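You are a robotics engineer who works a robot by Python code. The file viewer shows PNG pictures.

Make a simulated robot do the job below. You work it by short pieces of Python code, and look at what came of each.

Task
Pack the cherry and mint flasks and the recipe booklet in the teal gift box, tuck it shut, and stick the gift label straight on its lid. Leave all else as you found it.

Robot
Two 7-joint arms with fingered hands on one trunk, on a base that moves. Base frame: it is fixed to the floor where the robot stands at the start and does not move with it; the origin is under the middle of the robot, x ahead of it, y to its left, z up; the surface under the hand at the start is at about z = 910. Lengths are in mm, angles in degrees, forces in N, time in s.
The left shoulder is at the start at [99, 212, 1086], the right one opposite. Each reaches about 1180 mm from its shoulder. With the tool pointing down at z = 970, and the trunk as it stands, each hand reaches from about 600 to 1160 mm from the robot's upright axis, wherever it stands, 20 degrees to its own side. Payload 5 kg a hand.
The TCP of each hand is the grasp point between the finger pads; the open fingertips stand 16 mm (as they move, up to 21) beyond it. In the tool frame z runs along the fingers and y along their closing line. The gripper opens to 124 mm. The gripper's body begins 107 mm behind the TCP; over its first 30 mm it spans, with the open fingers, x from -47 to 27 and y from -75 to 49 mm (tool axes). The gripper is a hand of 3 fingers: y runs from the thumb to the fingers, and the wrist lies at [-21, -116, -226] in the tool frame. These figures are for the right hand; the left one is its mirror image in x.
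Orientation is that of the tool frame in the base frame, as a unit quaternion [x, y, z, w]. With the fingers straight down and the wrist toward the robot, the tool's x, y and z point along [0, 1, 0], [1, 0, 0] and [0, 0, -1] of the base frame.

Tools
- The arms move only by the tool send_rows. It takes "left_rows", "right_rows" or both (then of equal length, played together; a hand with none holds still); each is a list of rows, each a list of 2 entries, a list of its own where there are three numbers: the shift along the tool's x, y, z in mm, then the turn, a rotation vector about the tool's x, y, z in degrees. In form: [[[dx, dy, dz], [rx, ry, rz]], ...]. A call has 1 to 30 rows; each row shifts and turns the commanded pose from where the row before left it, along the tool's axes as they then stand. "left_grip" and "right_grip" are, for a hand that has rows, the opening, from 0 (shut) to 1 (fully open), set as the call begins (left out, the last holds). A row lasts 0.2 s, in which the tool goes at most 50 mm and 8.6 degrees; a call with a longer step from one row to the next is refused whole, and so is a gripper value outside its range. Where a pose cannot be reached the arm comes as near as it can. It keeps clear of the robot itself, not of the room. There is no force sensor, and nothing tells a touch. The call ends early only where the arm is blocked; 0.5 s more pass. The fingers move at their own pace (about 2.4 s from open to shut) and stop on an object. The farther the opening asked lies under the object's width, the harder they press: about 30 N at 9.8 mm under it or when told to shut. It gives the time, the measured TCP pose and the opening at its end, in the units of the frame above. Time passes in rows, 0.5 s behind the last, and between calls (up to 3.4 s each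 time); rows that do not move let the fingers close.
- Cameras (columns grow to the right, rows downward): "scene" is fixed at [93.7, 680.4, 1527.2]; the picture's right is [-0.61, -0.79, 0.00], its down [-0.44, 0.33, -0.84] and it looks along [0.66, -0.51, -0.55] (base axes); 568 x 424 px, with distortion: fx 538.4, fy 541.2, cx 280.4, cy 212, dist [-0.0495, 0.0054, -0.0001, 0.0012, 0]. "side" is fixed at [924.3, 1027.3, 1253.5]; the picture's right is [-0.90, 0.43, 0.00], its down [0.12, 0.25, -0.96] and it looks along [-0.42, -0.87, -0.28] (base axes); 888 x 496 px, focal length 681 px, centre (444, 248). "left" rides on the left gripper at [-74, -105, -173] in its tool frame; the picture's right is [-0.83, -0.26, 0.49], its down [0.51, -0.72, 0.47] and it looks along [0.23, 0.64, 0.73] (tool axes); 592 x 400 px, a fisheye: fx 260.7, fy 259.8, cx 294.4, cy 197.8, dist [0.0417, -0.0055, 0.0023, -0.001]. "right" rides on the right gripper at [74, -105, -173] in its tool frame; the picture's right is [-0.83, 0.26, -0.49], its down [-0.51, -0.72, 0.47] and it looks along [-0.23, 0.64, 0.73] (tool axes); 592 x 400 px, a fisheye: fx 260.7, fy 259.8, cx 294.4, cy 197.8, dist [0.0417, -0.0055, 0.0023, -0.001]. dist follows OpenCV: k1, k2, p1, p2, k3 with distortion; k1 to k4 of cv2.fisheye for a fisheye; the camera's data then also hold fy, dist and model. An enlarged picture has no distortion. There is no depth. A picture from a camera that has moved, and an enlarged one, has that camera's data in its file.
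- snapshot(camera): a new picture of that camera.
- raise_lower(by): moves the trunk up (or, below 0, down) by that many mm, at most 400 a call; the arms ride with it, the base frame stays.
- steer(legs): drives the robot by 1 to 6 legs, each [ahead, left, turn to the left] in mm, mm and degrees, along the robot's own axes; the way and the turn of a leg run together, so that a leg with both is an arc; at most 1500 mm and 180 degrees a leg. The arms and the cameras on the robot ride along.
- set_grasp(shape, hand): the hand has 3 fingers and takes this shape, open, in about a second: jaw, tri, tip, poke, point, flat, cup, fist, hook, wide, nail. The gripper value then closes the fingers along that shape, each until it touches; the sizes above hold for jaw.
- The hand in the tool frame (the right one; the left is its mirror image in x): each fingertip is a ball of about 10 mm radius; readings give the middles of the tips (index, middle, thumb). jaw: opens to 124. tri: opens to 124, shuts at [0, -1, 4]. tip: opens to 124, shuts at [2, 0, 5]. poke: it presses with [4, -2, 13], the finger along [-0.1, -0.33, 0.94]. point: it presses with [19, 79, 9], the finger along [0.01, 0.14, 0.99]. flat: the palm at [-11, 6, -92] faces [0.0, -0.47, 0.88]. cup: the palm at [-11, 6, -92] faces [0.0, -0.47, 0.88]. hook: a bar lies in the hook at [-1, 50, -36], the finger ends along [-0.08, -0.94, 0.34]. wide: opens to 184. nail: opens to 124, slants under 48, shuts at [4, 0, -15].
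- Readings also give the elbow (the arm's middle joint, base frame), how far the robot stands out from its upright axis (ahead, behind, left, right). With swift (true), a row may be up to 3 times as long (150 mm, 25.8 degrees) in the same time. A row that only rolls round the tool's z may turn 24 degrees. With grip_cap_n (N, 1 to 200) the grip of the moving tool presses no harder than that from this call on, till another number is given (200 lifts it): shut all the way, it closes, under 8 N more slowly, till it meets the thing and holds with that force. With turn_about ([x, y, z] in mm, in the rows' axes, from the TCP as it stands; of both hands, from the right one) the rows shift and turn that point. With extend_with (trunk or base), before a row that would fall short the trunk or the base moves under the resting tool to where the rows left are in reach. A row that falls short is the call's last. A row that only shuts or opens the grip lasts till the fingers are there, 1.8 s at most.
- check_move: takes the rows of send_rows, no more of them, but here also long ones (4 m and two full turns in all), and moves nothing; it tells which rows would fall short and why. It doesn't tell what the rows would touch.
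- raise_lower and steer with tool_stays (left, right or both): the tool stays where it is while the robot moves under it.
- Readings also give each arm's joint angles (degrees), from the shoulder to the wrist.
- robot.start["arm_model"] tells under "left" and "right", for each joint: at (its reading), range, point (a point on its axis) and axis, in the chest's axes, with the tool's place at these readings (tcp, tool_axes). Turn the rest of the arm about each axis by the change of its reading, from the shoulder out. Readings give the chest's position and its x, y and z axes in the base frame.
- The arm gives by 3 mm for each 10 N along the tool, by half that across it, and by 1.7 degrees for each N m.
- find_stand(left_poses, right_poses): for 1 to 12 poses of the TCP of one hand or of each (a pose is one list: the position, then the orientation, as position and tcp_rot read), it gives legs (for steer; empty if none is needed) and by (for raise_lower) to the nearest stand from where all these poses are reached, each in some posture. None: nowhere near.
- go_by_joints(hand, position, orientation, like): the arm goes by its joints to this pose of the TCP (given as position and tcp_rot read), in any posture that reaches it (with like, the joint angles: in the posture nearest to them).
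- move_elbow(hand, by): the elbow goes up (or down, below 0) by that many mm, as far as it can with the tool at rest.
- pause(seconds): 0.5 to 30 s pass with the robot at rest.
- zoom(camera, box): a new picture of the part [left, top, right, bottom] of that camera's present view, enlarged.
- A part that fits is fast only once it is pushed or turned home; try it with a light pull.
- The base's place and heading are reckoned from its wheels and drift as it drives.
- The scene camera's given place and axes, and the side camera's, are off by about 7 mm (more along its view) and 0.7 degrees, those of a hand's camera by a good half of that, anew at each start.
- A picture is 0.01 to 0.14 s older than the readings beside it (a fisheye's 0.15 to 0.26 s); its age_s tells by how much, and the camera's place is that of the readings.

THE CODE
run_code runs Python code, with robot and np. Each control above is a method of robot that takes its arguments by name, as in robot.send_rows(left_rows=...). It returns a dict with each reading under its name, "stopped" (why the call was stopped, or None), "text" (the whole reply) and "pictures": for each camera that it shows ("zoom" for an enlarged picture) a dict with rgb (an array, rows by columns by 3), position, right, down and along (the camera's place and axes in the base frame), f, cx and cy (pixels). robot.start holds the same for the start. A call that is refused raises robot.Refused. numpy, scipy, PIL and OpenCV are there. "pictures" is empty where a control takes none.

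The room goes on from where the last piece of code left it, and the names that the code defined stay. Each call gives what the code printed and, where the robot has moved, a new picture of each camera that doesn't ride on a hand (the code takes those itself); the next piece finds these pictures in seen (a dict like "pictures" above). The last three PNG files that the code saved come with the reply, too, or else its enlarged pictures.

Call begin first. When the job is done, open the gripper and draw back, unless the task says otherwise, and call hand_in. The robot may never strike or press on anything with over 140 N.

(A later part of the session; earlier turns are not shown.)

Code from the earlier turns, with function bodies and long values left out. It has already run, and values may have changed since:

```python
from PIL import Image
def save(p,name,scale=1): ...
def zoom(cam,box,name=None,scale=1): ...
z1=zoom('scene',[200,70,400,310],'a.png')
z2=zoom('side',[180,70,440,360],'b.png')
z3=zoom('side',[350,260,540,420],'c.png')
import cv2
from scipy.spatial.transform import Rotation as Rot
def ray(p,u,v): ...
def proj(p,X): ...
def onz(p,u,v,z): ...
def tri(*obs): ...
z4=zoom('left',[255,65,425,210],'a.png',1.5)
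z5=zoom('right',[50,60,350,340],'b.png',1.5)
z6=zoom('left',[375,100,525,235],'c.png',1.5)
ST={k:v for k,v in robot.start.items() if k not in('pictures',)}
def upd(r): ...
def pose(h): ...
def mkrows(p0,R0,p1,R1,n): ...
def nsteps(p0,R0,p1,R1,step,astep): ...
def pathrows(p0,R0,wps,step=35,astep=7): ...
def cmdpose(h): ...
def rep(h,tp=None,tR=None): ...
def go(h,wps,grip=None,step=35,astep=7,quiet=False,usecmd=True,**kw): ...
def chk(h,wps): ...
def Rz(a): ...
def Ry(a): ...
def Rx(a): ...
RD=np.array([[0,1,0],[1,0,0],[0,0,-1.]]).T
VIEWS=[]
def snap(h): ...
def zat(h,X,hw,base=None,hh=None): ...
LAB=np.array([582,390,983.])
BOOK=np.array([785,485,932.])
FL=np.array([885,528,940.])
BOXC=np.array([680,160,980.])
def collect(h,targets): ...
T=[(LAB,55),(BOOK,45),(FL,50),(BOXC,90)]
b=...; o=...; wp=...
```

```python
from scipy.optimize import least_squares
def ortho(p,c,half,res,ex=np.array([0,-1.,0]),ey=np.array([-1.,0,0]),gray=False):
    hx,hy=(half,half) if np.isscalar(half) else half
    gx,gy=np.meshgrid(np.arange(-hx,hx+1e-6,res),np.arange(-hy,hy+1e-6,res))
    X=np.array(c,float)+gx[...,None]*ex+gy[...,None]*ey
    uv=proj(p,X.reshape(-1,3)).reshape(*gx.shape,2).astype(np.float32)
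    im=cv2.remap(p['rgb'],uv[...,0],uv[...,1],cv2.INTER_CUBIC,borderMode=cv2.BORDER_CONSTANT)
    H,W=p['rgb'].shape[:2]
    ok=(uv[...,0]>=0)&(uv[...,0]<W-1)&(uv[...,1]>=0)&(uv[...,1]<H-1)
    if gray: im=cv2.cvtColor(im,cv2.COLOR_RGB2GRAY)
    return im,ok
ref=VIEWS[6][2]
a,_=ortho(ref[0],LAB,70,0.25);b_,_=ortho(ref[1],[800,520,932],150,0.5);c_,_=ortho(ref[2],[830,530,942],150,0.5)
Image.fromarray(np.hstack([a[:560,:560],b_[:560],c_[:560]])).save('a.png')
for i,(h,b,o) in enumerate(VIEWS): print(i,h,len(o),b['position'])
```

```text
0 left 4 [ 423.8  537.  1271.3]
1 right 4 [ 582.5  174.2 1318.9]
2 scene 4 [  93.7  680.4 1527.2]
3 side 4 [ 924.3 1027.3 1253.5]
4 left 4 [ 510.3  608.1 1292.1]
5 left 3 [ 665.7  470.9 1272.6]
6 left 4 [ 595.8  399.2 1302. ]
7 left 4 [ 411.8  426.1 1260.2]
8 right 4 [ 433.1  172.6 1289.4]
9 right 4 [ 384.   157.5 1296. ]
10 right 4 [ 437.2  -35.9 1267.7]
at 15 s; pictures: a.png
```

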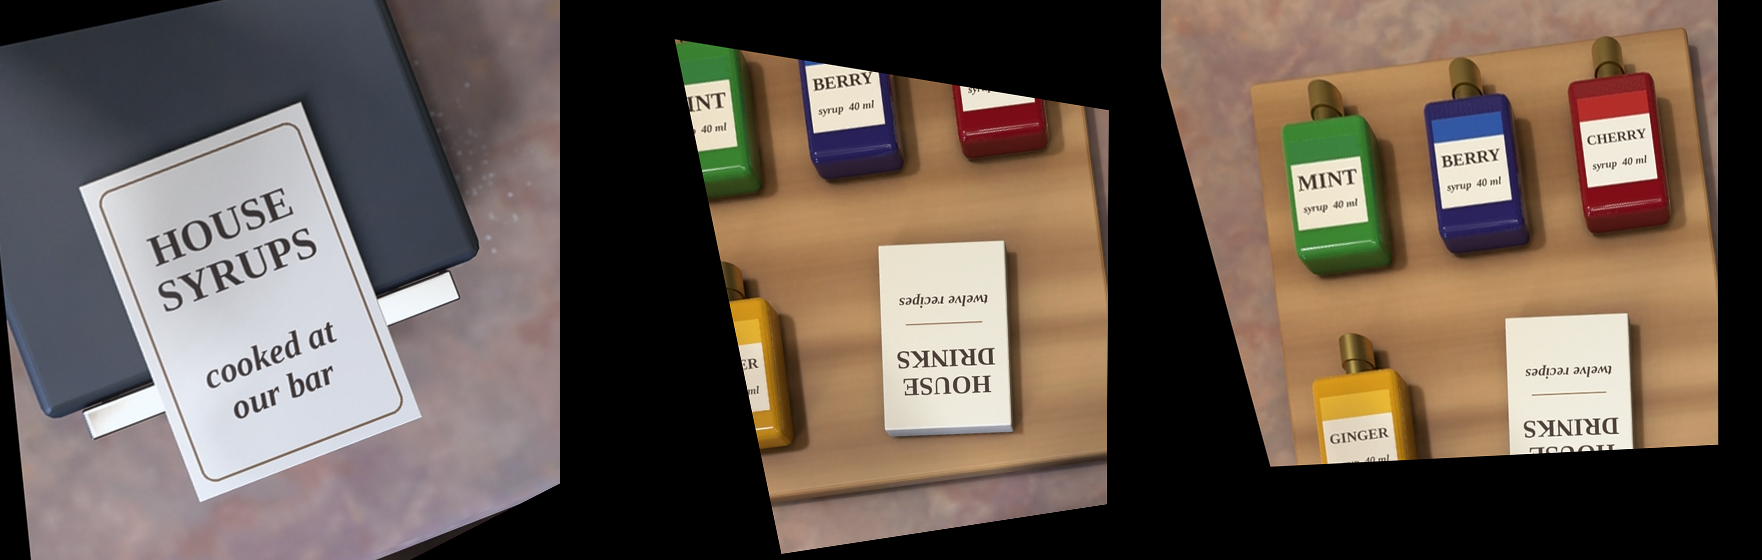

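```python
def o2w(c,half,res,i,j): return np.array(c,float)+np.array([-(j*res-half),-(i*res-half),0])
patches=[]
for ij in [(185,250),(265,210),(250,390),(305,360),(130,215),(280,150),(220,460),(380,395)]: patches.append((o2w(LAB,70,.25,*ij),ref[0],9))
for ij in [(360,372),(412,370),(385,308)]: patches.append((o2w([800,520,932],150,.5,*ij),ref[1],14))
for ij in [(167,190),(309,172),(456,148)]: patches.append((o2w([830,530,942],150,.5,*ij),ref[2],15))
def match(X,pref,half,p,res=0.4,sr=22):
    t,ok=ortho(pref,X,half,res,gray=True)
    if not ok.all(): return None
    im,ok=ortho(p,X,half+sr,res,gray=True)
    if ok.mean()<0.5: return None
    t=cv2.GaussianBlur(t,(0,0),1.2);im=cv2.GaussianBlur(im,(0,0),1.0)
    m=cv2.matchTemplate(im,t,cv2.TM_CCOEFF_NORMED)
    j,i=np.unravel_index(m.argmax(),m.shape)
    if min(i,j)<1 or i>=m.shape[1]-1 or j>=m.shape[0]-1: return None
    di=0.5*(m[j,i-1]-m[j,i+1])/(m[j,i-1]-2*m[j,i]+m[j,i+1]);dj=0.5*(m[j-1,i]-m[j+1,i])/(m[j-1,i]-2*m[j,i]+m[j+1,i])
    return X+np.array([-((j+dj)*res-sr),-((i+di)*res-sr),0]),m[j,i]
OBS=[]
for k,(X,pref,half) in enumerate(patches):
    line=''
    for vi,(h,b,o) in enumerate(VIEWS):
        best=None
        for p in o:
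            r=match(X,pref,half,p)
            if r and (best is None or r[1]>best[1]): best=r
        if best and best[1]>0.8:
            d=best[0]-b['position'];OBS.append((k,vi,d/np.linalg.norm(d)));line+=f" {vi}:{(best[0]-X)[:2]}"
    print(k,X,line)
```

```text
0 [589.5 413.8 983. ]  0:[-0.7  3.3] 1:[-2.6  7.9] 2:[  9.6 -13.6] 3:[  6.4 -11.3] 4:[5.2 6.3] 5:[1.1 3.1] 6:[-0.  0.] 7:[-1.2  2.5] 8:[-1.3  6.1] 9:[-2.   0.8] 10:[-1.2  5.6]
1 [599.5 393.8 983. ]  0:[-0.8  3.4] 1:[-2.2  7.1] 2:[  9.7 -14.1] 3:[  6.7 -11.9] 4:[5.  6.3] 5:[1.2 3. ] 6:[ 0. -0.] 7:[-1.2  2.7] 8:[-0.9  5.3] 9:[-1.6  0.2] 10:[-0.8  5. ]
2 [554.5 397.5 983. ]  0:[-0.3  3.1] 2:[  8.7 -13.7] 3:[  5.5 -12.7] 4:[5.2 6.4] 5:[0.8 2.9] 6:[-0.  0.] 7:[-0.5  2.6] 8:[-2.4  5.5] 9:[-3.1  0.2] 10:[-2.4  4.9]
3 [562.  383.8 983. ]  0:[-0.3  3.2] 1:[-3.9  6.6] 2:[  8.7 -14. ] 3:[  5.7 -13.1] 4:[5.1 6.4] 5:[0.8 2.9] 6:[ 0. -0.] 7:[-0.5  2.7] 8:[-2.2  5. ] 9:[-2.9 -0.2] 10:[-2.1  4.6]
4 [598.2 427.5 983. ]  0:[-0.9  3.2] 1:[-2.2  8.8] 2:[  9.9 -13.3] 3:[  6.6 -10.4] 4:[5.  6.1] 5:[1.1 3.1] 6:[-0.1 -0. ] 7:[-1.3  2.3] 8:[-0.9  6.8] 9:[-1.6  1.5] 10:[-1.1  6. ]
5 [614.5 390.  983. ]  0:[-1.   3.6] 1:[-0.9  6.8] 2:[ 10.6 -14.4] 3:[  7.7 -11.7] 4:[4.8 6.4] 5:[1.2 3.1] 6:[-0.  0.] 7:[-1.6  2.9] 8:[0.2 5.2] 9:[-0.5  0. ] 10:[0.2 5.2]
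6 [537. 405. 983.]  0:[-0.1  2.9] 2:[  8.1 -13.4] 3:[  4.6 -12.5] 4:[5.4 6.3] 5:[0.7 2.9] 6:[ 0. -0.] 7:[-0.1  2.4] 8:[-3.5  5.8] 9:[-4.1  0.4] 10:[-3.3  5. ]
7 [553.2 365.  983. ]  0:[-0.1  3.4] 1:[-4.3  5.4] 2:[  8.4 -14.3] 3:[  5.6 -14.3] 4:[5.2 6.7] 6:[0. 0.] 7:[-0.4  3. ] 8:[-2.5  4. ] 9:[-3.2 -1.2] 10:[-2.3  3.5]
8 [764. 490. 932.]  0:[-3.6  5.1] 1:[5.2 8.4] 3:[13.9  1.8] 4:[4.7 7.6] 5:[2.  4.2] 6:[-0.  0.] 7:[-5.2  2.7] 8:[3.4 6. ] 9:[2.5 1.3] 10:[3.2 2.4]
9 [765. 464. 932.]  0:[-3.6  5.1] 1:[5.4 7.6] 2:[ 13.5 -11.3] 3:[14.1  1.1] 4:[4.4 7.5] 5:[1.9 4.2] 6:[ 0. -0.] 7:[-5.3  2.9] 8:[3.5 5.5] 9:[2.5 0.3] 10:[3.4 2. ]
10 [796.  477.5 932. ]  0:[-4.   5.2] 1:[6.9 8.3] 3:[14.8  2.3] 4:[4.4 7.5] 5:[2.  4.3] 6:[-0. -0.] 7:[-5.9  2.9] 8:[4.7 5.9] 9:[3.8 0.8]
11 [885.  596.5 942. ]  0:[-6.   5.9] 1:[11.7 13.1] 5:[2.5 4.7] 6:[-0. -0.] 8:[7.9 9.7] 9:[7.2 5.1]
12 [894.  525.5 942. ]  0:[-6.3  6.1] 1:[12.2 10. ] 3:[18.6  9.4] 5:[2.3 4.6] 6:[ 0. -0.] 7:[-9.2  2.4] 8:[8.3 6.8] 9:[7.6 2.3]
13 [906. 452. 942.]  0:[-6.8  6.5] 1:[12.8  6.6] 3:[19.6  7.2] 4:[3.5 8.3] 5:[2.  4.7] 6:[-0. -0.] 7:[-9.9  3.2]
at 15 s; pictures: none, as the robot has not moved
```

```python
cams=['left','right','scene','side']
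def camR(p): return np.stack([p['right'],p['down'],p['along']],1)
CAL={c:np.zeros(6) for c in cams}
def cal(p,c=None):
    c=c or p['cam'];x=CAL[c];Rc=camR(p);q=dict(p)
    if p.get('cal'): return p
    q['position']=p['position']+Rc@x[:3];Rn=Rc@Rot.from_rotvec(np.radians(x[3:])).as_matrix()
    q['right'],q['down'],q['along']=Rn[:,0],Rn[:,1],Rn[:,2];q['cal']=True;q['cam']=c
    return q
def solveBA(OBS,P0,zprior={}):
    nP=len(P0);nV=len(VIEWS)
    def res(x):
        C=x[:24].reshape(4,6);V=x[24:24+6*nV].reshape(nV,6);P=x[24+6*nV:].reshape(nP,3);out=[]
        Ts=[]
        for vi,(h,b,o) in enumerate(VIEWS):
            c=C[cams.index(h)]+V[vi];Rc=camR(b)
            Ts.append((b['position']+Rc@c[:3],Rc@Rot.from_rotvec(np.radians(c[3:])).as_matrix()@Rc.T))
        for k,vi,d in OBS:
            o,M=Ts[vi];d2=M@d;e=P[k]-o;out.append((e-d2*(e@d2))/0.25)
        pri=[C[:2,:3].ravel()/4,C[:2,3:].ravel()/0.45,C[2:,:3].ravel()/8,C[2:,3:].ravel()/0.7]
        for vi,(h,b,o) in enumerate(VIEWS):
            s=1 if h in cams[:2] else 0.02
            pri+= [V[vi,:3]/(0.6*s),V[vi,3:]/(0.1*s)]
        pri.append((P-P0).ravel()/100)
        return np.concatenate(out+pri)
    x0=np.concatenate([np.zeros(24+6*nV),np.ravel(P0)])
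    r=least_squares(res,x0,loss='soft_l1',f_scale=2.5)
    x=r.x;C=x[:24].reshape(4,6);V=x[24:24+6*nV].reshape(nV,6);P=x[24+6*nV:].reshape(nP,3)
    e=r.fun[:3*len(OBS)].reshape(-1,3)*0.25
    print('rms',np.sqrt((e**2).sum(1).mean()));
    with np.printoptions(precision=2): print(C);print(V)
    return C,V,P
P0=np.array([p[0] for p in patches])
C,V,P=solveBA(OBS,P0);print(P)
for i,c in enumerate(cams): CAL[c]=C[i]
```

```text
rms 0.1275949621239975
[[ 3.62 -4.29 -4.3   0.42 -0.31 -0.44]
 [ 0.03  2.29 15.21  0.22 -0.11  0.  ]
 [-3.09  2.8   0.85 -0.22 -0.25 -0.41]
 [-0.34 -1.83  5.04 -0.33  0.39  0.35]]
[[-0.3   0.39  0.69  0.04  0.    0.12]
 [-0.13  0.02  0.09  0.   -0.01 -0.01]
 [-0.    0.    0.   -0.   -0.   -0.  ]
 [-0.   -0.    0.   -0.    0.    0.  ]
 [ 0.44  0.08 -0.6  -0.14  0.05 -0.12]
 [ 0.25 -0.37  0.47  0.07 -0.04 -0.03]
 [ 0.03  0.24 -0.46 -0.09  0.01  0.03]
 [-0.33 -0.45 -0.17  0.13 -0.04 -0.01]
 [-0.01 -0.01 -0.02  0.03  0.02  0.01]
 [ 0.18  0.19  0.43 -0.05  0.02 -0.06]
 [-0.04 -0.15 -0.3   0.02 -0.03  0.06]]
[[594.8 409.3 982.8]
 [605.  389.1 982.9]
 [559.6 392.7 982.8]
 [567.2 378.8 982.9]
 [603.6 423.3 982.8]
 [620.4 385.4 982.9]
 [541.7 400.2 982.7]
 [558.5 359.7 982.7]
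 [773.4 488.5 929. ]
 [774.3 461.9 929.2]
 [806.1 475.9 929.2]
 [899.2 599.8 937.5]
 [908.4 526.4 937.6]
 [920.9 450.6 937.8]]
at 15 s; pictures: none, as the robot has not moved
```

```python
def bestview(X,vis,half):
    for vi in vis:
        h,b,o=VIEWS[vi]
        for p in o:
            _,ok=ortho(cal(p),X,half,2.)
            if ok.all(): return cal(p)
    return None
OBS2=list(OBS);P1=[x for x in P]
def rawdir(p,X):
    u,v=proj(cal(p),X)[0];return ray(p,u,v)[1]
cands=[[x,y,910.] for x in range(480,1000,45) for y in range(-40,620,45)]
for X in cands:
    X=np.array(X)
    allp=[(vi,p) for vi,(h,b,o) in enumerate(VIEWS) for p in o if ortho(cal(p),X,24,4.)[1].all()]
    good=[]
    for vi,p in allp:
        im,_=ortho(cal(p),X,22,1.);m=im.reshape(-1,3).astype(float)
        r=m[:,0]/(m[:,2]+1);r2=m[:,0]/(m[:,1]+1)
        if r.min()>0.85 and r.max()<1.75 and r2.min()>1.02 and m.std(0).max()<22: good.append((vi,p))
    if len({g[0] for g in good})<3: continue
    good.sort(key=lambda g:np.linalg.norm(g[1]['position']-X))
    def hp(p,half):
        im,_=ortho(cal(p),X,half,0.5);im=im.astype(np.float32);g=np.log(im+5).sum(2)
        return cv2.GaussianBlur(g,(0,0),1.8)-cv2.GaussianBlur(g,(0,0),10)
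    t=hp(good[0][1],26)[14:-14,14:-14];obs={}
    for vi,p in good:
        m=cv2.matchTemplate(hp(p,26),t,cv2.TM_CCOEFF_NORMED);j,i=np.unravel_index(m.argmax(),m.shape)
        if m[j,i]<0.8 or min(i,j)<1 or max(i,j)>=m.shape[0]-1: continue
        di=0.5*(m[j,i-1]-m[j,i+1])/(m[j,i-1]-2*m[j,i]+m[j,i+1]);dj=0.5*(m[j-1,i]-m[j+1,i])/(m[j-1,i]-2*m[j,i]+m[j+1,i])
        Y=X+np.array([-(j+dj-14)*.5,-(i+di-14)*.5,0])
        obs[vi]=(rawdir(p,Y),Y-X)
    if len(obs)>=3:
        k=len(P1);P1.append(X)
        for vi,(d,e) in obs.items(): OBS2.append((k,vi,d))
        print(X,' '.join(f"{vi}:{e[:2]}" for vi,(d,e) in obs.items()))
print(len(P1),len(OBS2))
C,V,P2=solveBA(OBS2,np.array(P1));print(P2[:14]);print(P2[14:,2])
```

```text
[705. 320. 910.] 6:[-0. -0.] 1:[-1.4 -1.9] 9:[-2.5 -0.8]
[750. 320. 910.] 8:[ 0. -0.] 9:[0.5 1.1] 3:[3.8 5.9]
[795.   5. 910.] 1:[-0.  0.] 8:[-1.6  0.2] 3:[1.6 2.9]
[795. 275. 910.] 7:[ 0. -0.] 0:[ 3.1 -0.9] 2:[0.5 0.7]
[795. 320. 910.] 6:[-0. -0.] 7:[-4.3  0.2] 0:[-1.3 -0.3] 3:[0.8 4. ]
[840. 320. 910.] 7:[-0.  0.] 0:[ 3.3 -0.6] 3:[5.  3.4] 2:[0.6 0.8]
[840. 365. 910.] 7:[0. 0.] 0:[ 3.5 -0.3] 2:[0.9 0.8]
[885. 365. 910.] 4:[-0.  0.] 7:[-4.6  1.1] 0:[-1.   0.8]
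22 162
rms 0.134247883360372
[[ 3.94 -4.42 -4.2   0.41 -0.33 -0.32]
 [-0.41  2.27 14.79  0.2  -0.06 -0.02]
 [-3.71  6.11  0.26  0.   -0.22 -0.48]
 [-0.96 -1.86  5.2  -0.35  0.45  0.35]]
[[-0.47  0.43  0.72  0.05  0.    0.1 ]
 [-0.06  0.04  0.09 -0.    0.   -0.01]
 [-0.    0.    0.    0.   -0.   -0.  ]
 [-0.   -0.    0.   -0.    0.    0.  ]
 [ 0.43  0.1  -0.61 -0.15  0.05 -0.16]
 [ 0.27 -0.35  0.48  0.07 -0.03 -0.05]
 [-0.01  0.26 -0.56 -0.08  0.    0.02]
 [-0.14 -0.55 -0.11  0.12 -0.05  0.06]
 [-0.08  0.05 -0.05  0.05  0.03 -0.  ]
 [ 0.2   0.13  0.46 -0.06  0.   -0.05]
 [-0.06 -0.16 -0.31  0.02 -0.04  0.06]]
[[594.7 409.4 982.5]
 [604.8 389.2 982.6]
 [559.4 392.9 982.5]
 [567.  379.  982.6]
 [603.4 423.4 982.6]
 [620.2 385.5 982.7]
 [541.5 400.4 982.4]
 [558.3 359.9 982.4]
 [773.3 488.5 928.8]
 [774.2 461.9 929. ]
 [806.  475.9 929. ]
 [899.2 599.6 937.2]
 [908.3 526.3 937.4]
 [920.7 450.5 937.5]]
[907.  907.3 908.2 907.7 907.4 907.6 907.7 908.9]
at 15 s; pictures: none, as the robot has not moved
```

```python
for i,c in enumerate(cams): CAL[c]=C[i]
from PIL import ImageDraw
def tips(h):
    p,Rm=pose(h);return np.array([p+Rm@np.array(t) for t in ST[h+'_fingertips']])
def draw(p,scale=1,balls=[],lines=[],pts=[],col=(255,255,0)):
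    im=Image.fromarray(p['rgb']);im=im.resize((int(im.width*scale),int(im.height*scale)),Image.LANCZOS);d=ImageDraw.Draw(im)
    P=lambda X:[tuple(x) for x in (proj(p,X)+0.5)*scale]
    for X,r in balls:
        v=X-p['position'];v/=np.linalg.norm(v);a=np.cross(v,[0.1,0.2,1]);a/=np.linalg.norm(a);b=np.cross(v,a)
        t=np.linspace(0,2*np.pi,30)[:,None];d.line(P(X+r*(a*np.cos(t)+b*np.sin(t))),fill=col)
    for l in lines:
        l=np.array(l,float)
        for a,b in zip(l[:-1],l[1:]): d.line(P(np.linspace(a,b,8)),fill=col)
    for X in pts:
        u,v=P(X)[0];d.line([u-4,v,u+4,v],fill=(255,0,0));d.line([u,v-4,u,v+4],fill=(255,0,0))
    return im
ims=[]
for h in('left','right'):
    p=zat(h,pose(h)[0],110)
    ims.append(draw(cal(p),1.3,balls=[(t,10) for t in tips(h)]))
    d=draw(p,1.3,balls=[(t,10) for t in tips(h)],col=(255,0,0))
    a=np.array(ims[-1]);b=np.array(d);m=(b==(255,0,0)).all(2);a[m]=(255,0,0);ims[-1]=a
Image.fromarray(np.hstack(ims)).save('a.png')
```

```text
at 15 s; pictures: a.png
```

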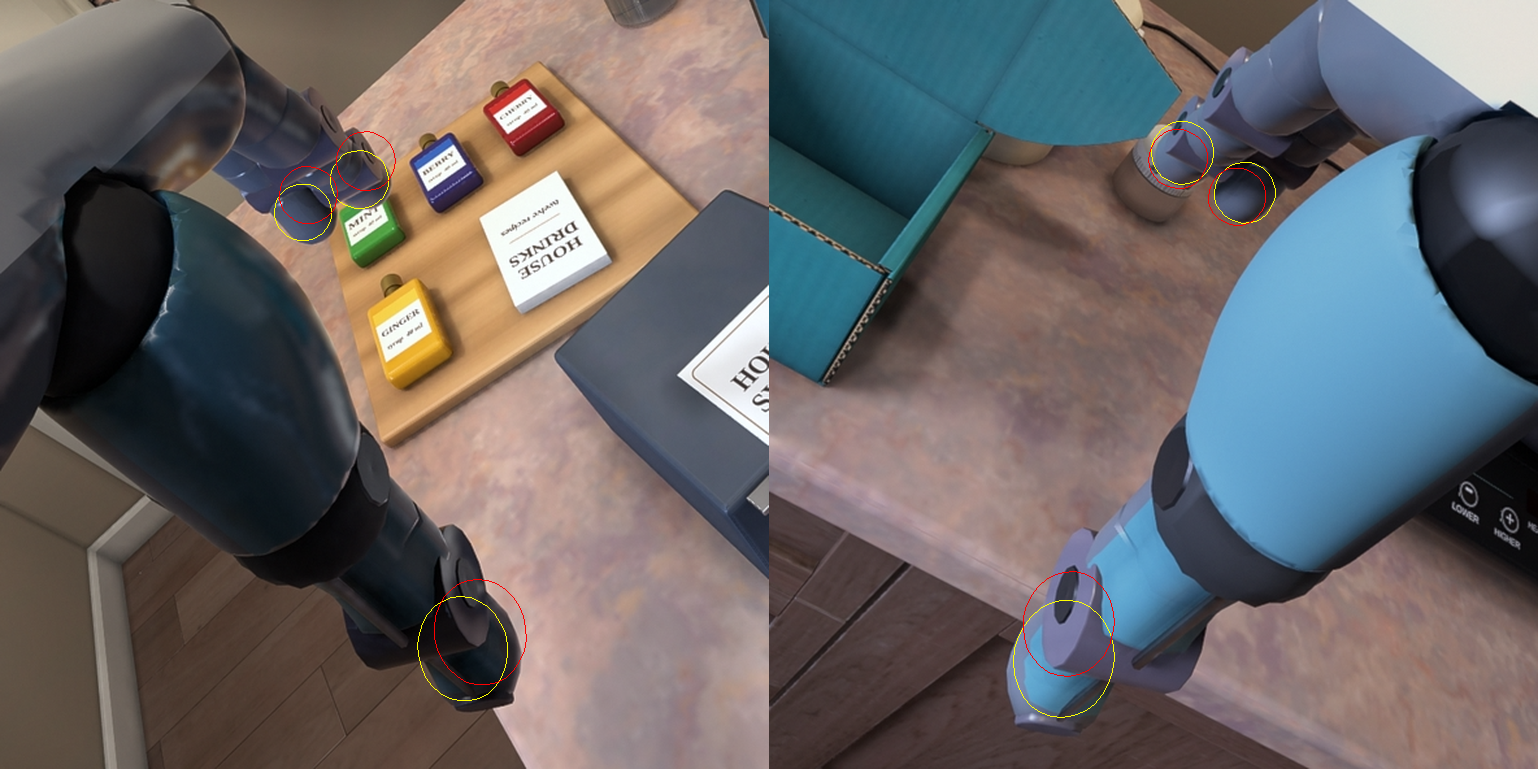

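```python
cz1=cal(z1,'scene');cz2=cal(z2,'side');cz3=cal(z3,'side');cz5=cal(z5,'right');cz4=cal(z4,'left');cz6=cal(z6,'left')
for vi in (7,8,10):
    save(VIEWS[vi][2][3],f'b{vi}.png',1.6)
b7,b8,b10=[cal(VIEWS[vi][2][3]) for vi in (7,8,10)]
```

```text
at 15 s; pictures: b7.png, b8.png, b10.png
```

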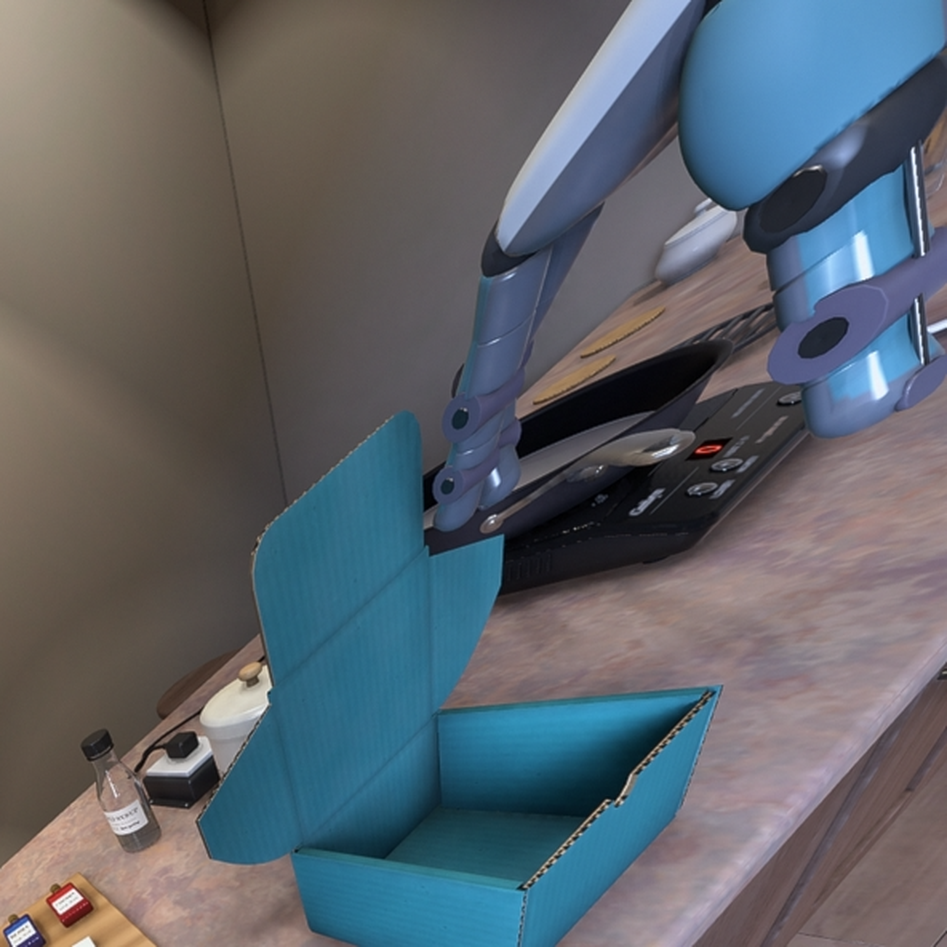

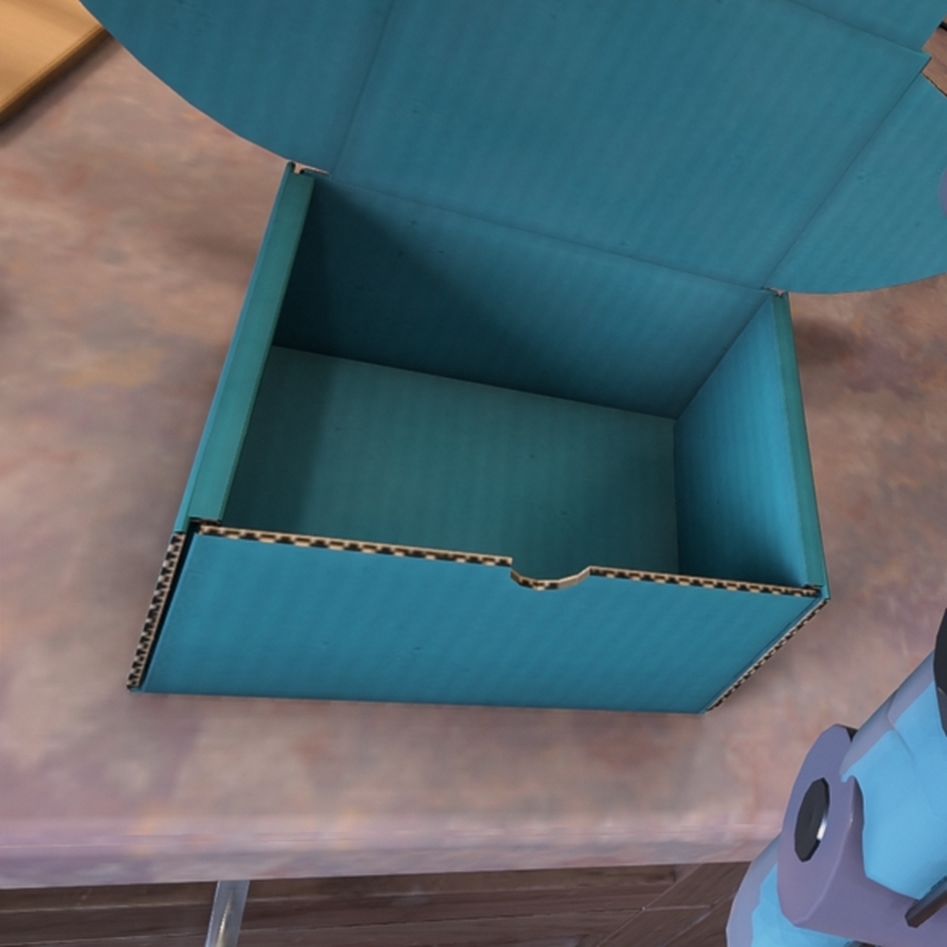

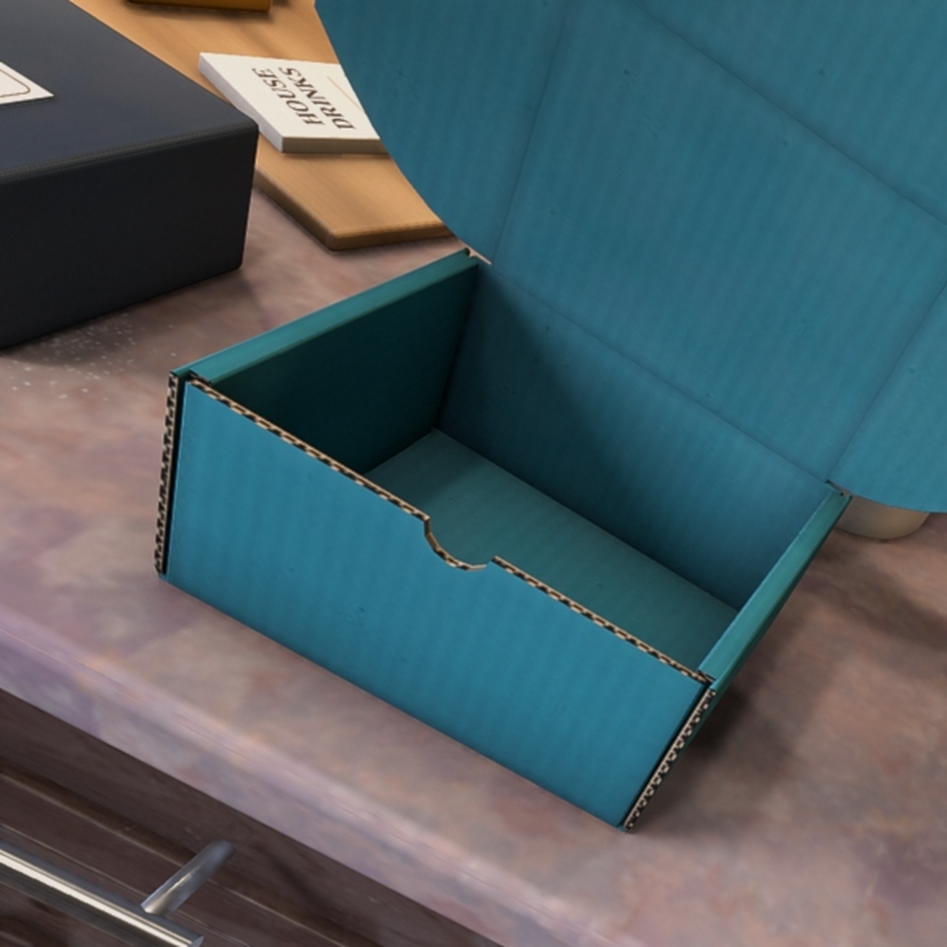

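```python
def S(p,s,u,v): return (p,(u+.5)/s-.5,(v+.5)/s-.5)
q7=lambda u,v:S(b7,1.6,u,v);q8=lambda u,v:S(b8,1.6,u,v);q10=lambda u,v:S(b10,1.6,u,v);q5=lambda u,v:S(cz5,1.5,u,v)
pts={}
pts['FLt']=tri(q7(521,893),q8(174,532),q10(169,372),(cz1,326,321))
pts['FRt']=tri(q7(722,686),q8(830,598),q10(717,691),(cz1,405,234))
pts['BLt']=tri(q7(291,851),q8(288,164),q10(465,250),(cz1,204,279),(cz2,470,342))
pts['BRt']=tri(q8(788,294),q10(852,497),(cz2,329,298))
pts['FLb']=tri(q8(127,688),q10(155,573),(cz1,320,398))
pts['FRb']=tri(q8(708,712),q10(628,832),q7(680,815))
pts['BLb']=tri(q7(309,930),(cz1,207,353),(cz2,476,464))
pts['inBL']=tri(q8(272,346),q10(433,428))
pts['inBR']=tri(q8(675,418),q7(441,809))
pts['hingeL']=tri(q8(329,173),q10(490,262))
pts['hingeR']=tri(q8(764,289),q10(828,482),q7(440,712))
pts['lidL']=tri(q7(269,692),(cz2,450,164),q5(412,304))
pts['lidR']=tri(q7(429,547),q8(932,54),(cz2,323,142))
pts['flapLtip']=tri(q7(197,822),(cz1,158,236),(cz2,533,234),q5(143,298))
pts['flapRtip']=tri(q7(503,535),(cz1,331,102),(cz2,272,176))
pts['notchL']=tri(q8(512,561),q10(428,517),q7(608,803))
pts['notchR']=tri(q8(590,570),q10(494,560),q7(634,775))
for k,v in pts.items(): print(k,v)
F=(pts['FLt'][0]+pts['FRt'][0])/2;B=(pts['BLt'][0]+pts['BRt'][0])/2
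e=pts['FLt'][0]-pts['FRt'][0];e2=pts['BLt'][0]-pts['BRt'][0]
print(np.degrees(np.arctan2(*(B-F)[[1,0]])),np.degrees(np.arctan2(-e[0],e[1])),np.degrees(np.arctan2(-e2[0],e2[1])),np.linalg.norm(B-F),np.linalg.norm(e),np.linalg.norm(e2))
```

```text
FLt (array([ 589.6,  223. , 1000.7]), array([1.2, 0.8, 0.8, 1.7]))
FRt (array([656.5,  56.1, 999.1]), array([1. , 0.3, 1.2, 0.9]))
BLt (array([ 710.7,  270.6, 1000.9]), array([0.5, 0.8, 1.3, 1. , 1.3]))
BRt (array([ 776.7,  104.2, 1000.7]), array([0., 1., 1.]))
FLb (array([591. , 222.7, 909. ]), array([0.6, 0.4, 0.3]))
FRb (array([656.1,  56.2, 908.7]), array([0.8, 1.5, 2.1]))
BLb (array([710.6, 270.9, 909.8]), array([0.7, 0.7, 1. ]))
inBL (array([709.3, 257.3, 914.5]), array([0.5, 0.5]))
inBR (array([768.7, 111.8, 910.3]), array([2.8, 2.8]))
hingeL (array([ 714.5,  260.1, 1001.6]), array([0.2, 0.2]))
hingeR (array([ 766.8,  113.3, 1005. ]), array([1.7, 1.2, 1.3]))
lidL (array([ 714.3,  259.6, 1124.9]), array([0.6, 0.3, 0.4]))
lidR (array([ 771.5,  115. , 1124.6]), array([1.7, 1.3, 0.4]))
flapLtip (array([ 684.2,  335.6, 1088.3]), array([0.7, 0.7, 1.1, 0.6]))
flapRtip (array([ 801.3,   37.8, 1088.4]), array([1.1, 0.4, 0.8]))
notchL (array([620.7, 150.9, 998.3]), array([0.4, 1.3, 1.6]))
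notchR (array([628.6, 129.7, 998.6]), array([0.5, 0.6, 0.8]))
21.649777836046404 21.821225383660938 21.632969276565202 129.79266602452338 179.80691304551965 178.92082488481864
at 15 s; pictures: none, as the robot has not moved
```

```python
BO=np.array([683.4,163.5,0]);BH=21.7
def bw(a,b,z): return BO+Rz(BH)@np.array([a,b,z],float)
def wb(X): return (np.array(X,float)-BO)@Rz(BH)
def gridimg(im,half,res,c2,step=20,lab=True):
    im=Image.fromarray(im);d=ImageDraw.Draw(im,'RGBA');hx,hy=(half,half) if np.isscalar(half) else half
    (cx,sx),(cy,sy)=c2
    for v in range(-2000,2000,step):
        i=((v-cx)*sx+hx)/res
        if 0<=i<im.width: d.line([i,0,i,im.height],fill=(255,255,0,140 if v==0 else 55));d.text((i+1,1),str(v),fill=(255,255,0,255))
        j=((v-cy)*sy+hy)/res
        if 0<=j<im.height: d.line([0,j,im.width,j],fill=(255,255,0,140 if v==0 else 55));d.text((1,j+1),str(v),fill=(255,255,0,255))
    return np.array(im)
def handpic(h,plane='yz',cam='side',cz=-70,half=(130,110),res=0.45):
    p,Rm=pose(h);ax=1 if plane=='yz' else 0
    c=p+Rm@np.array([0,0,cz]);z=cal(zat(cam,c,200,hh=150))
    im,_=ortho(z,c,half,res,ex=Rm[:,ax],ey=Rm[:,2])
    return gridimg(im,half,res,((0,1),(cz,1)))
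go('left',[([690,540,1100],Rz(-25.7)@RD)])
ims=[handpic('left')]
def grip(h,g,n=1,**kw):
    r=upd(robot.send_rows(**{h+'_rows':[[[0,0,0],[0,0,0]]]*n,h+'_grip':g},**kw));print(h,'w',ST[h+'_grip_width'],ST[h+'_fingertips'],r['stopped']);return r
for g in (0.6,0.42,0):
    grip('left',g);ims.append(handpic('left'))
Image.fromarray(np.vstack([np.hstack(ims[:2]),np.hstack(ims[2:])])).save('a.png')
```

```text
left p=[ 689.8  538.9 1099.6] w=124.0 j=[ 94.1  67.5 -14.7  94.5  84.9 -98.8  -8.4] elb=[ 279.3  650.6 1013.9] err=[-0.2 -1.1 -0.4] aerr=[ 0.2 -0.1  0.1]
left w 75.0 [[-7.6, 46.6, 4.4], [14.8, 47.1, 4.5], [0.3, -47.6, 4.3]] None
left w 52.4 [[-8.8, 35.0, 4.4], [14.9, 35.2, 4.5], [0.7, -35.8, 3.6]] None
left w 0.0 [[-8.6, 8.7, 4.9], [14.9, 4.1, 4.1], [0.5, -5.3, 2.9]] None
at 24 s; pictures: scene, side, a.png
```

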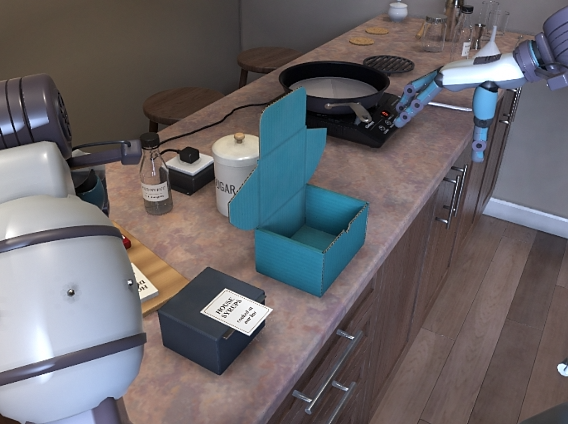

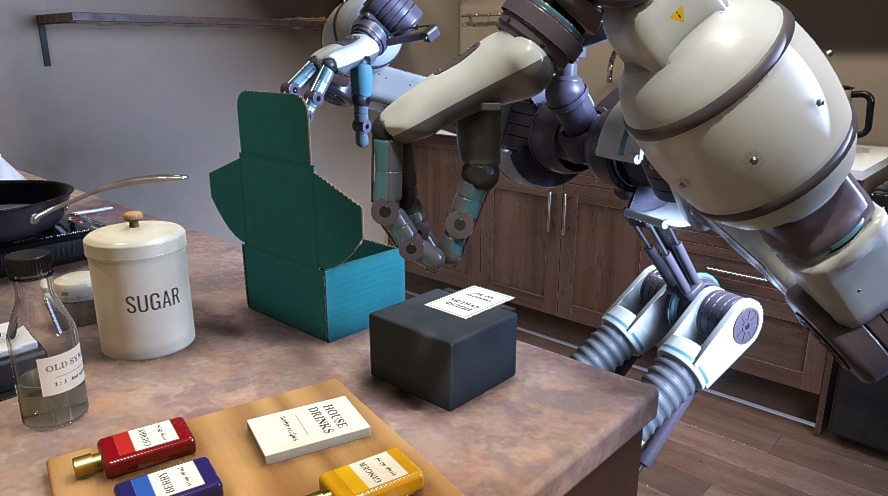

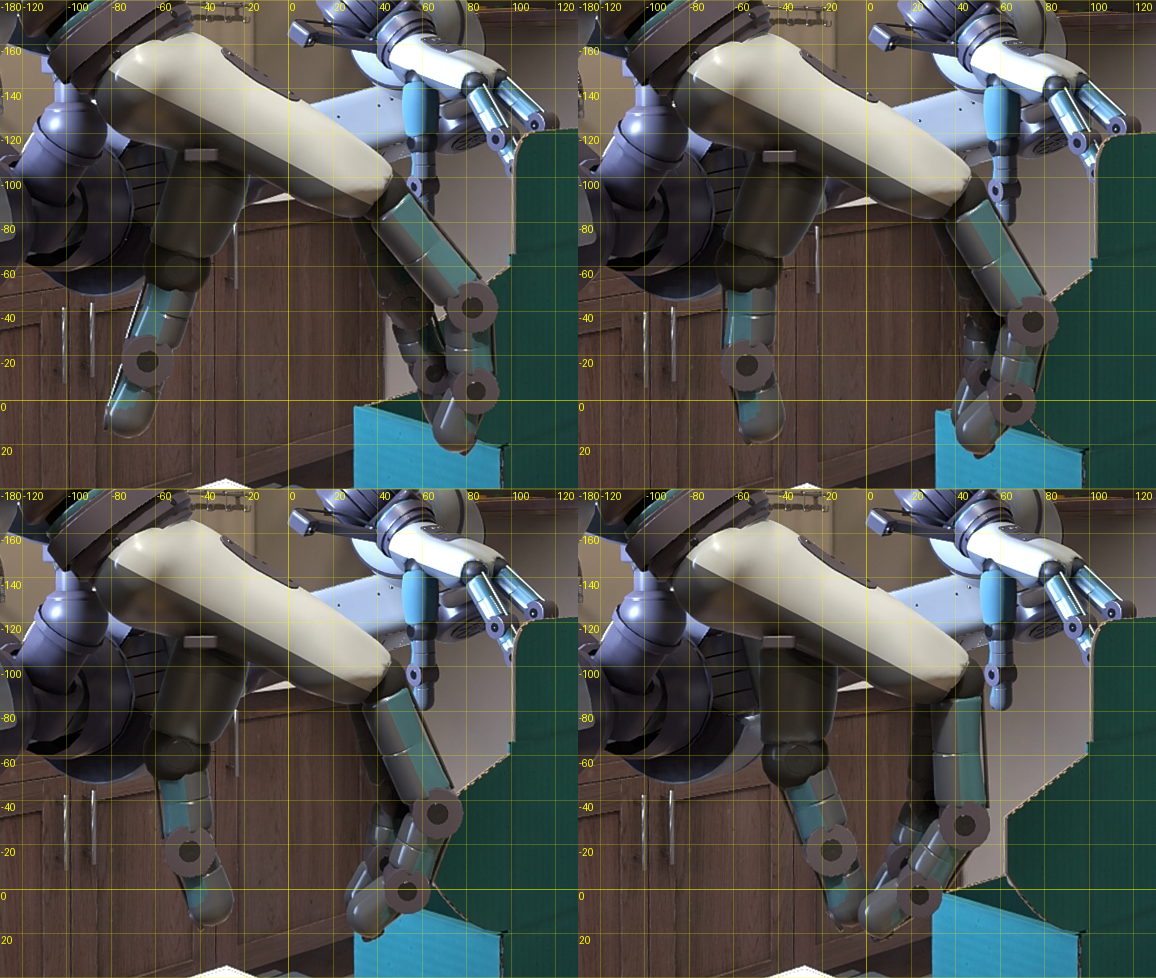

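```python
grip('left',0.45)
pb=cal(zat('left',[800,470,930],40))
sb=cal(zat('side',[790,480,930],85,hh=55))
sc=cal(zat('side',[915,450,930],85,hh=55))
save(sb,'a.png');save(sc,'b.png')
v5=VIEWS[5][2]
print([np.round(p['cx']) for p in v5])
im,_=ortho(cal(v5[1]),[905,525,937.4],(120,70),0.2)
Image.fromarray(gridimg(im,(120,70),0.2,((525,-1),(905,-1)),step=10)).save('c.png')
```

```text
left w 52.5 [[-8.5, 36.9, 4.1], [15.1, 36.7, 5.7], [0.9, -39.1, 4.4]] None
[np.float64(-269.0), np.float64(-214.0), np.float64(33.0)]
at 25 s; pictures: scene, side, a.png, b.png, c.png
```

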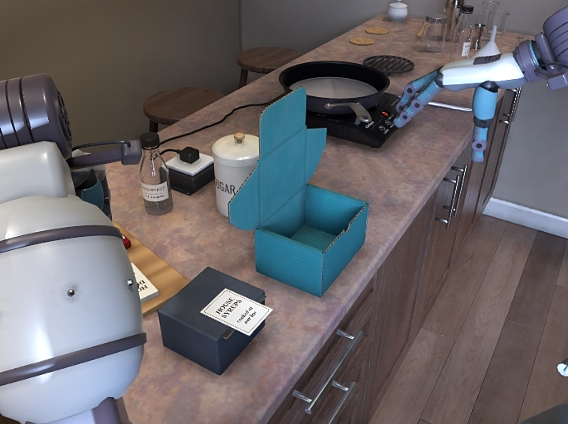

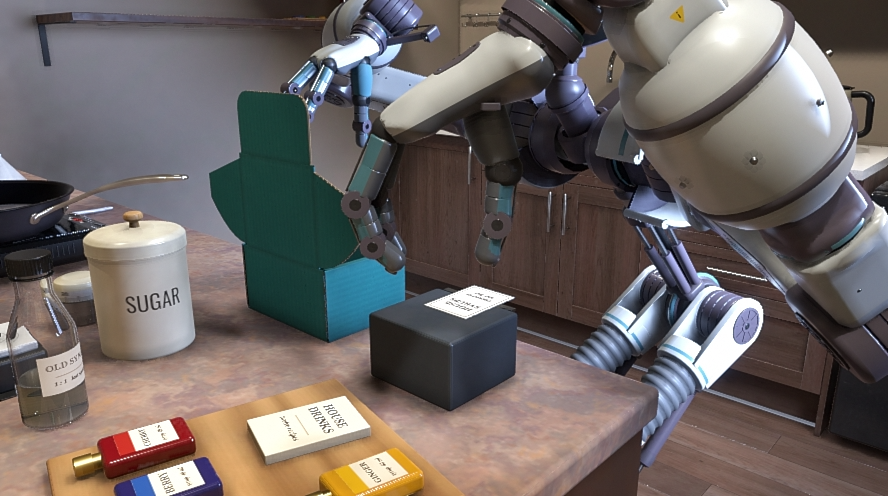

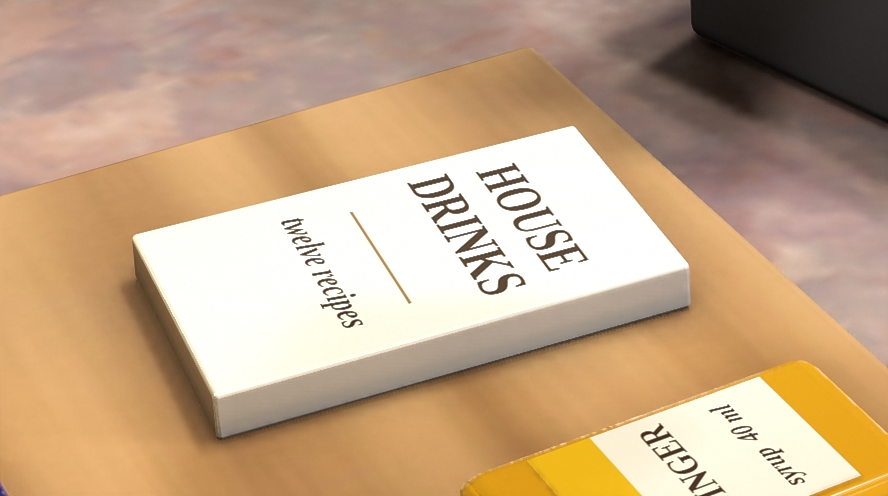

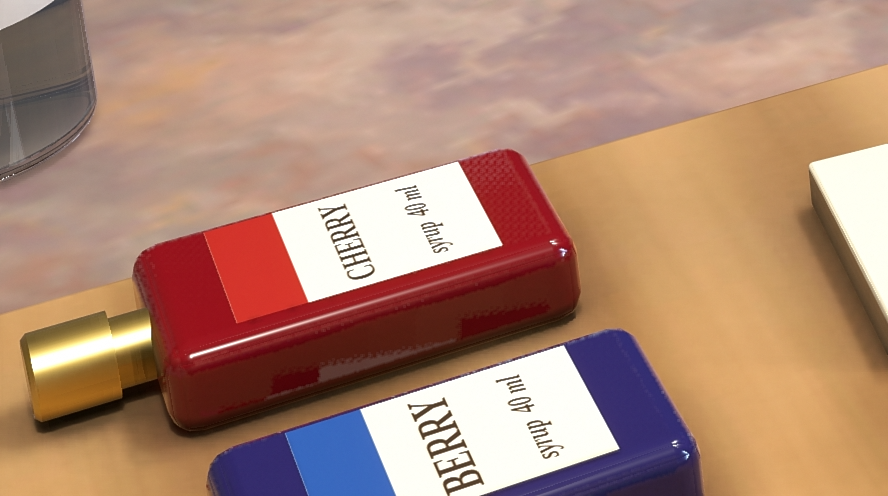

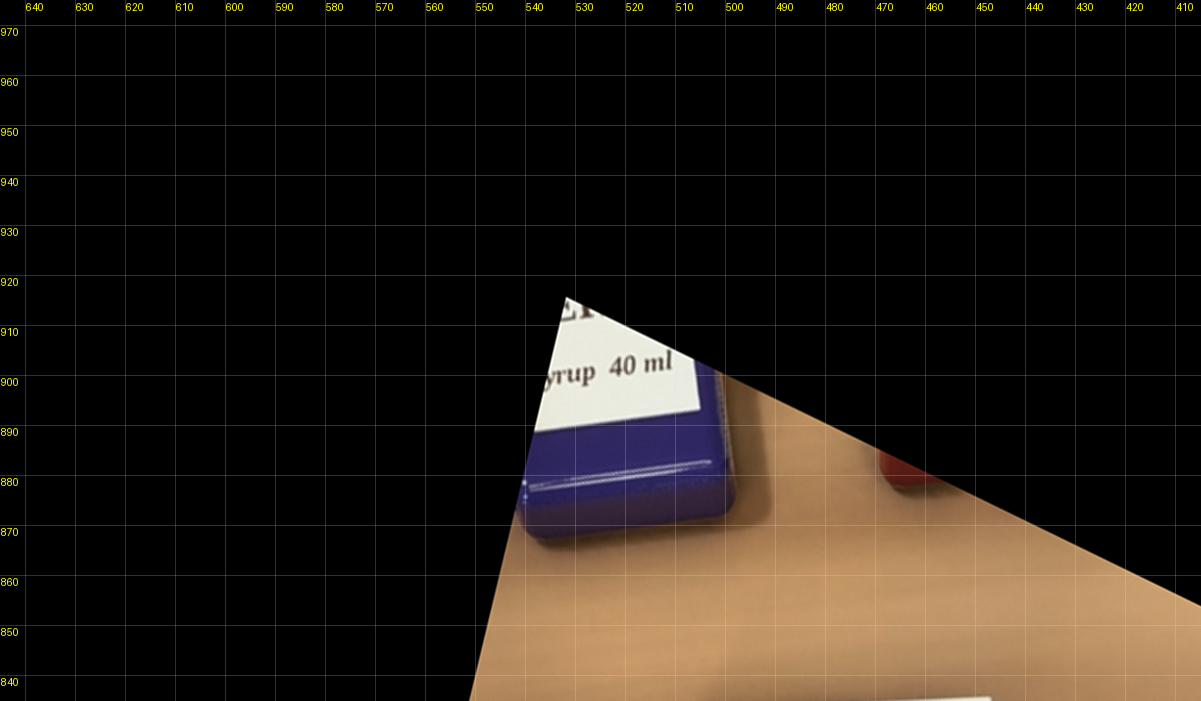

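```python
def zdrop(p,top,bot,ztop):
    X=onz(p,*top,ztop);o,d=ray(p,*bot)
    t=((X[:2]-o[:2])@d[:2])/(d[:2]@d[:2]);return X,(o+d*t)[2]
print(zdrop(sb,(215,397),(218,438),929),zdrop(sb,(689,265),(690,306),929))
bc=np.array([onz(sb,*uv,929) for uv in [(215,397),(689,265),(573,125),(133,235)]]);print(bc,bc.mean(0))
im,_=ortho(cal(v5[2]) if False else cal(VIEWS[5][2][2]),[915,525,937.4],(120,70),0.2)
Image.fromarray(gridimg(im,(120,70),0.2,((525,-1),(915,-1)),step=10)).save('c.png')
im,_=ortho(cal(VIEWS[5][2][1]),[790,485,929],(80,70),0.2)
Image.fromarray(gridimg(im,(80,70),0.2,((485,-1),(790,-1)),step=10)).save('b.png')
```

```text
(array([838.4, 511.5, 929. ]), np.float64(920.3299668413774)) (array([744.2, 507.5, 929. ]), np.float64(919.781013521572))
[[838.4 511.5 929. ]
 [744.2 507.5 929. ]
 [746.8 442.6 929. ]
 [840.9 446.4 929. ]] [792.6 477.  929. ]
at 25 s; pictures: c.png, b.png
```

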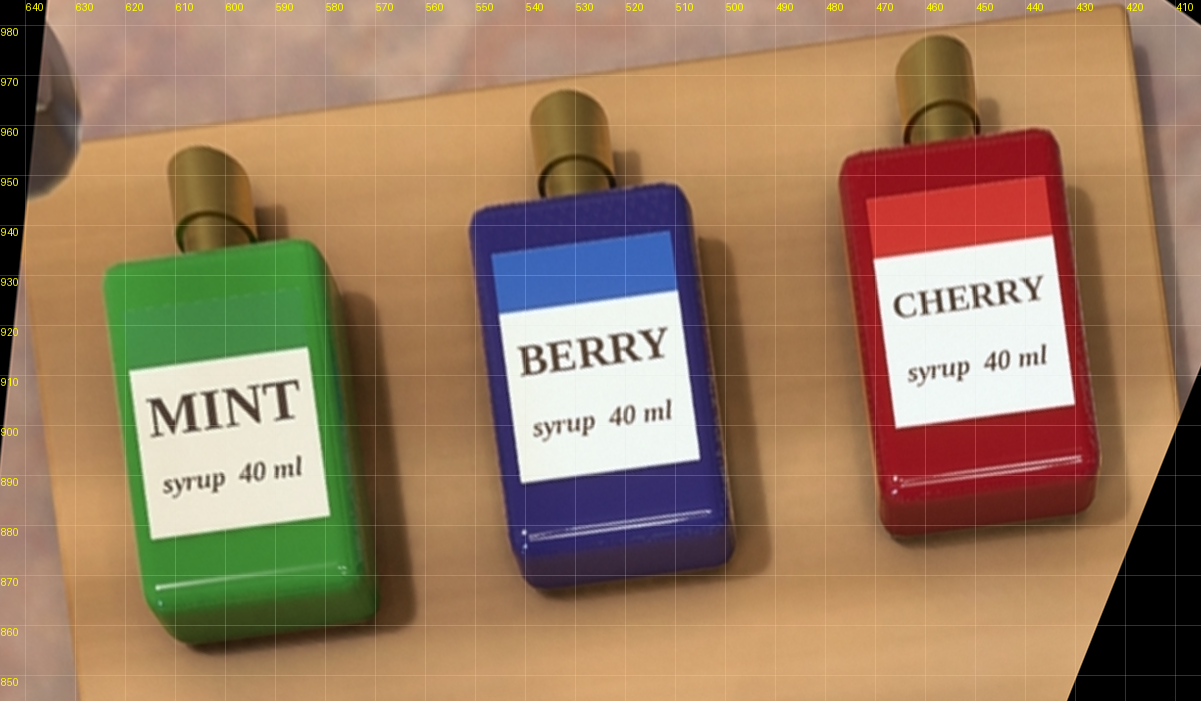

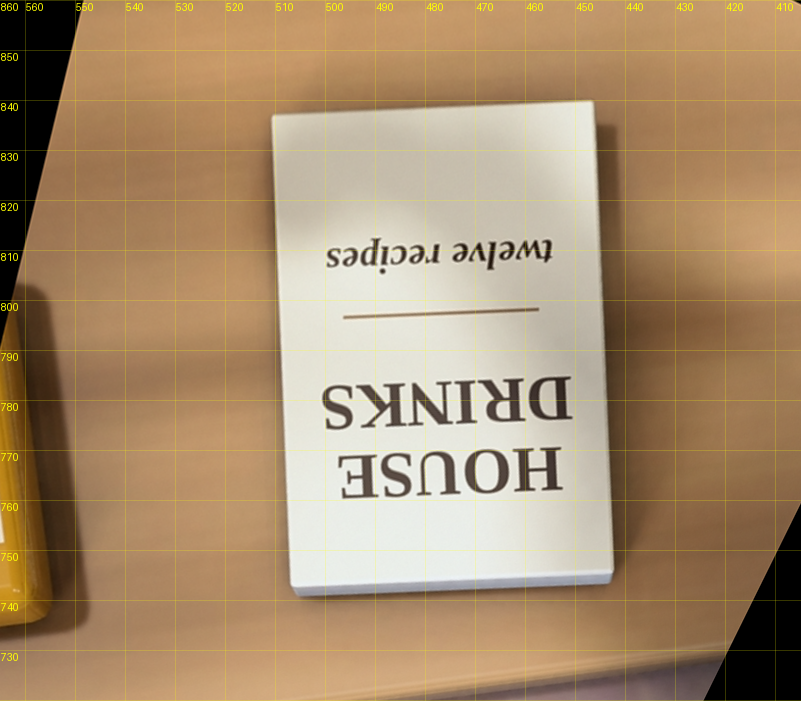

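```python
CH=np.array([922.5,451.3,0]);MI=np.array([900.3,599.8,0]);BK=np.array([791.6,476.8,0])
def Rg(head,tilt): return Rz(head)@Ry(-tilt)@Rz(-90)@RD
print(Rg(0,10))
Z=lambda z:np.array([0,0,z],float)
chk('left',[([760,520,1100],Rz(-70)@RD),(CH+Z(1000),Rg(7.5,10)),(CH+Z(935),Rg(7.5,10)),(CH+Z(1060),Rg(7.5,10)),([700,470,1080],Rg(7.5,10)),([560,330,1080],Rg(BH,10)),(bw(-10,0,1080),Rg(BH,10)),(bw(0,5,927),Rg(BH,10))])
chk('left',[([760,520,1100],Rz(-70)@RD),(MI+Z(1000),Rg(7.5,10)),(MI+Z(935),Rg(7.5,10)),(BK+Z(1000),Rg(2.4,0)),(BK+Z(935),Rg(2.4,0))])
chk('left',[([740,520,1080],Rz(-110)@RD)])
```

```text
[[ 1.   0.   0.2]
 [ 0.  -1.   0. ]
 [ 0.2  0.  -1. ]]
every row is in reach
left fingertips at the last pose, as now bent (base frame): [[686.0, 131.0, 920.0], [708.0, 139.0, 924.0], [666.0, 205.0, 923.0]]
left hand would fall short: row 2 (row 2: the arm is stretched; short by 3.0 mm and 0.0 degrees; another posture of the arm reaches the last pose; with extend_with the robot looks for a place from which the rows are in reach)
left fingertips at the last pose, as now bent (base frame): [[783.0, 439.0, 930.0], [807.0, 440.0, 930.0], [789.0, 516.0, 931.0]]
every row is in reach
left fingertips at the last pose, as now bent (base frame): [[718.0, 488.0, 1075.0], [740.0, 480.0, 1075.0], [752.0, 556.0, 1076.0]]
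at 25 s; pictures: scene, side
```

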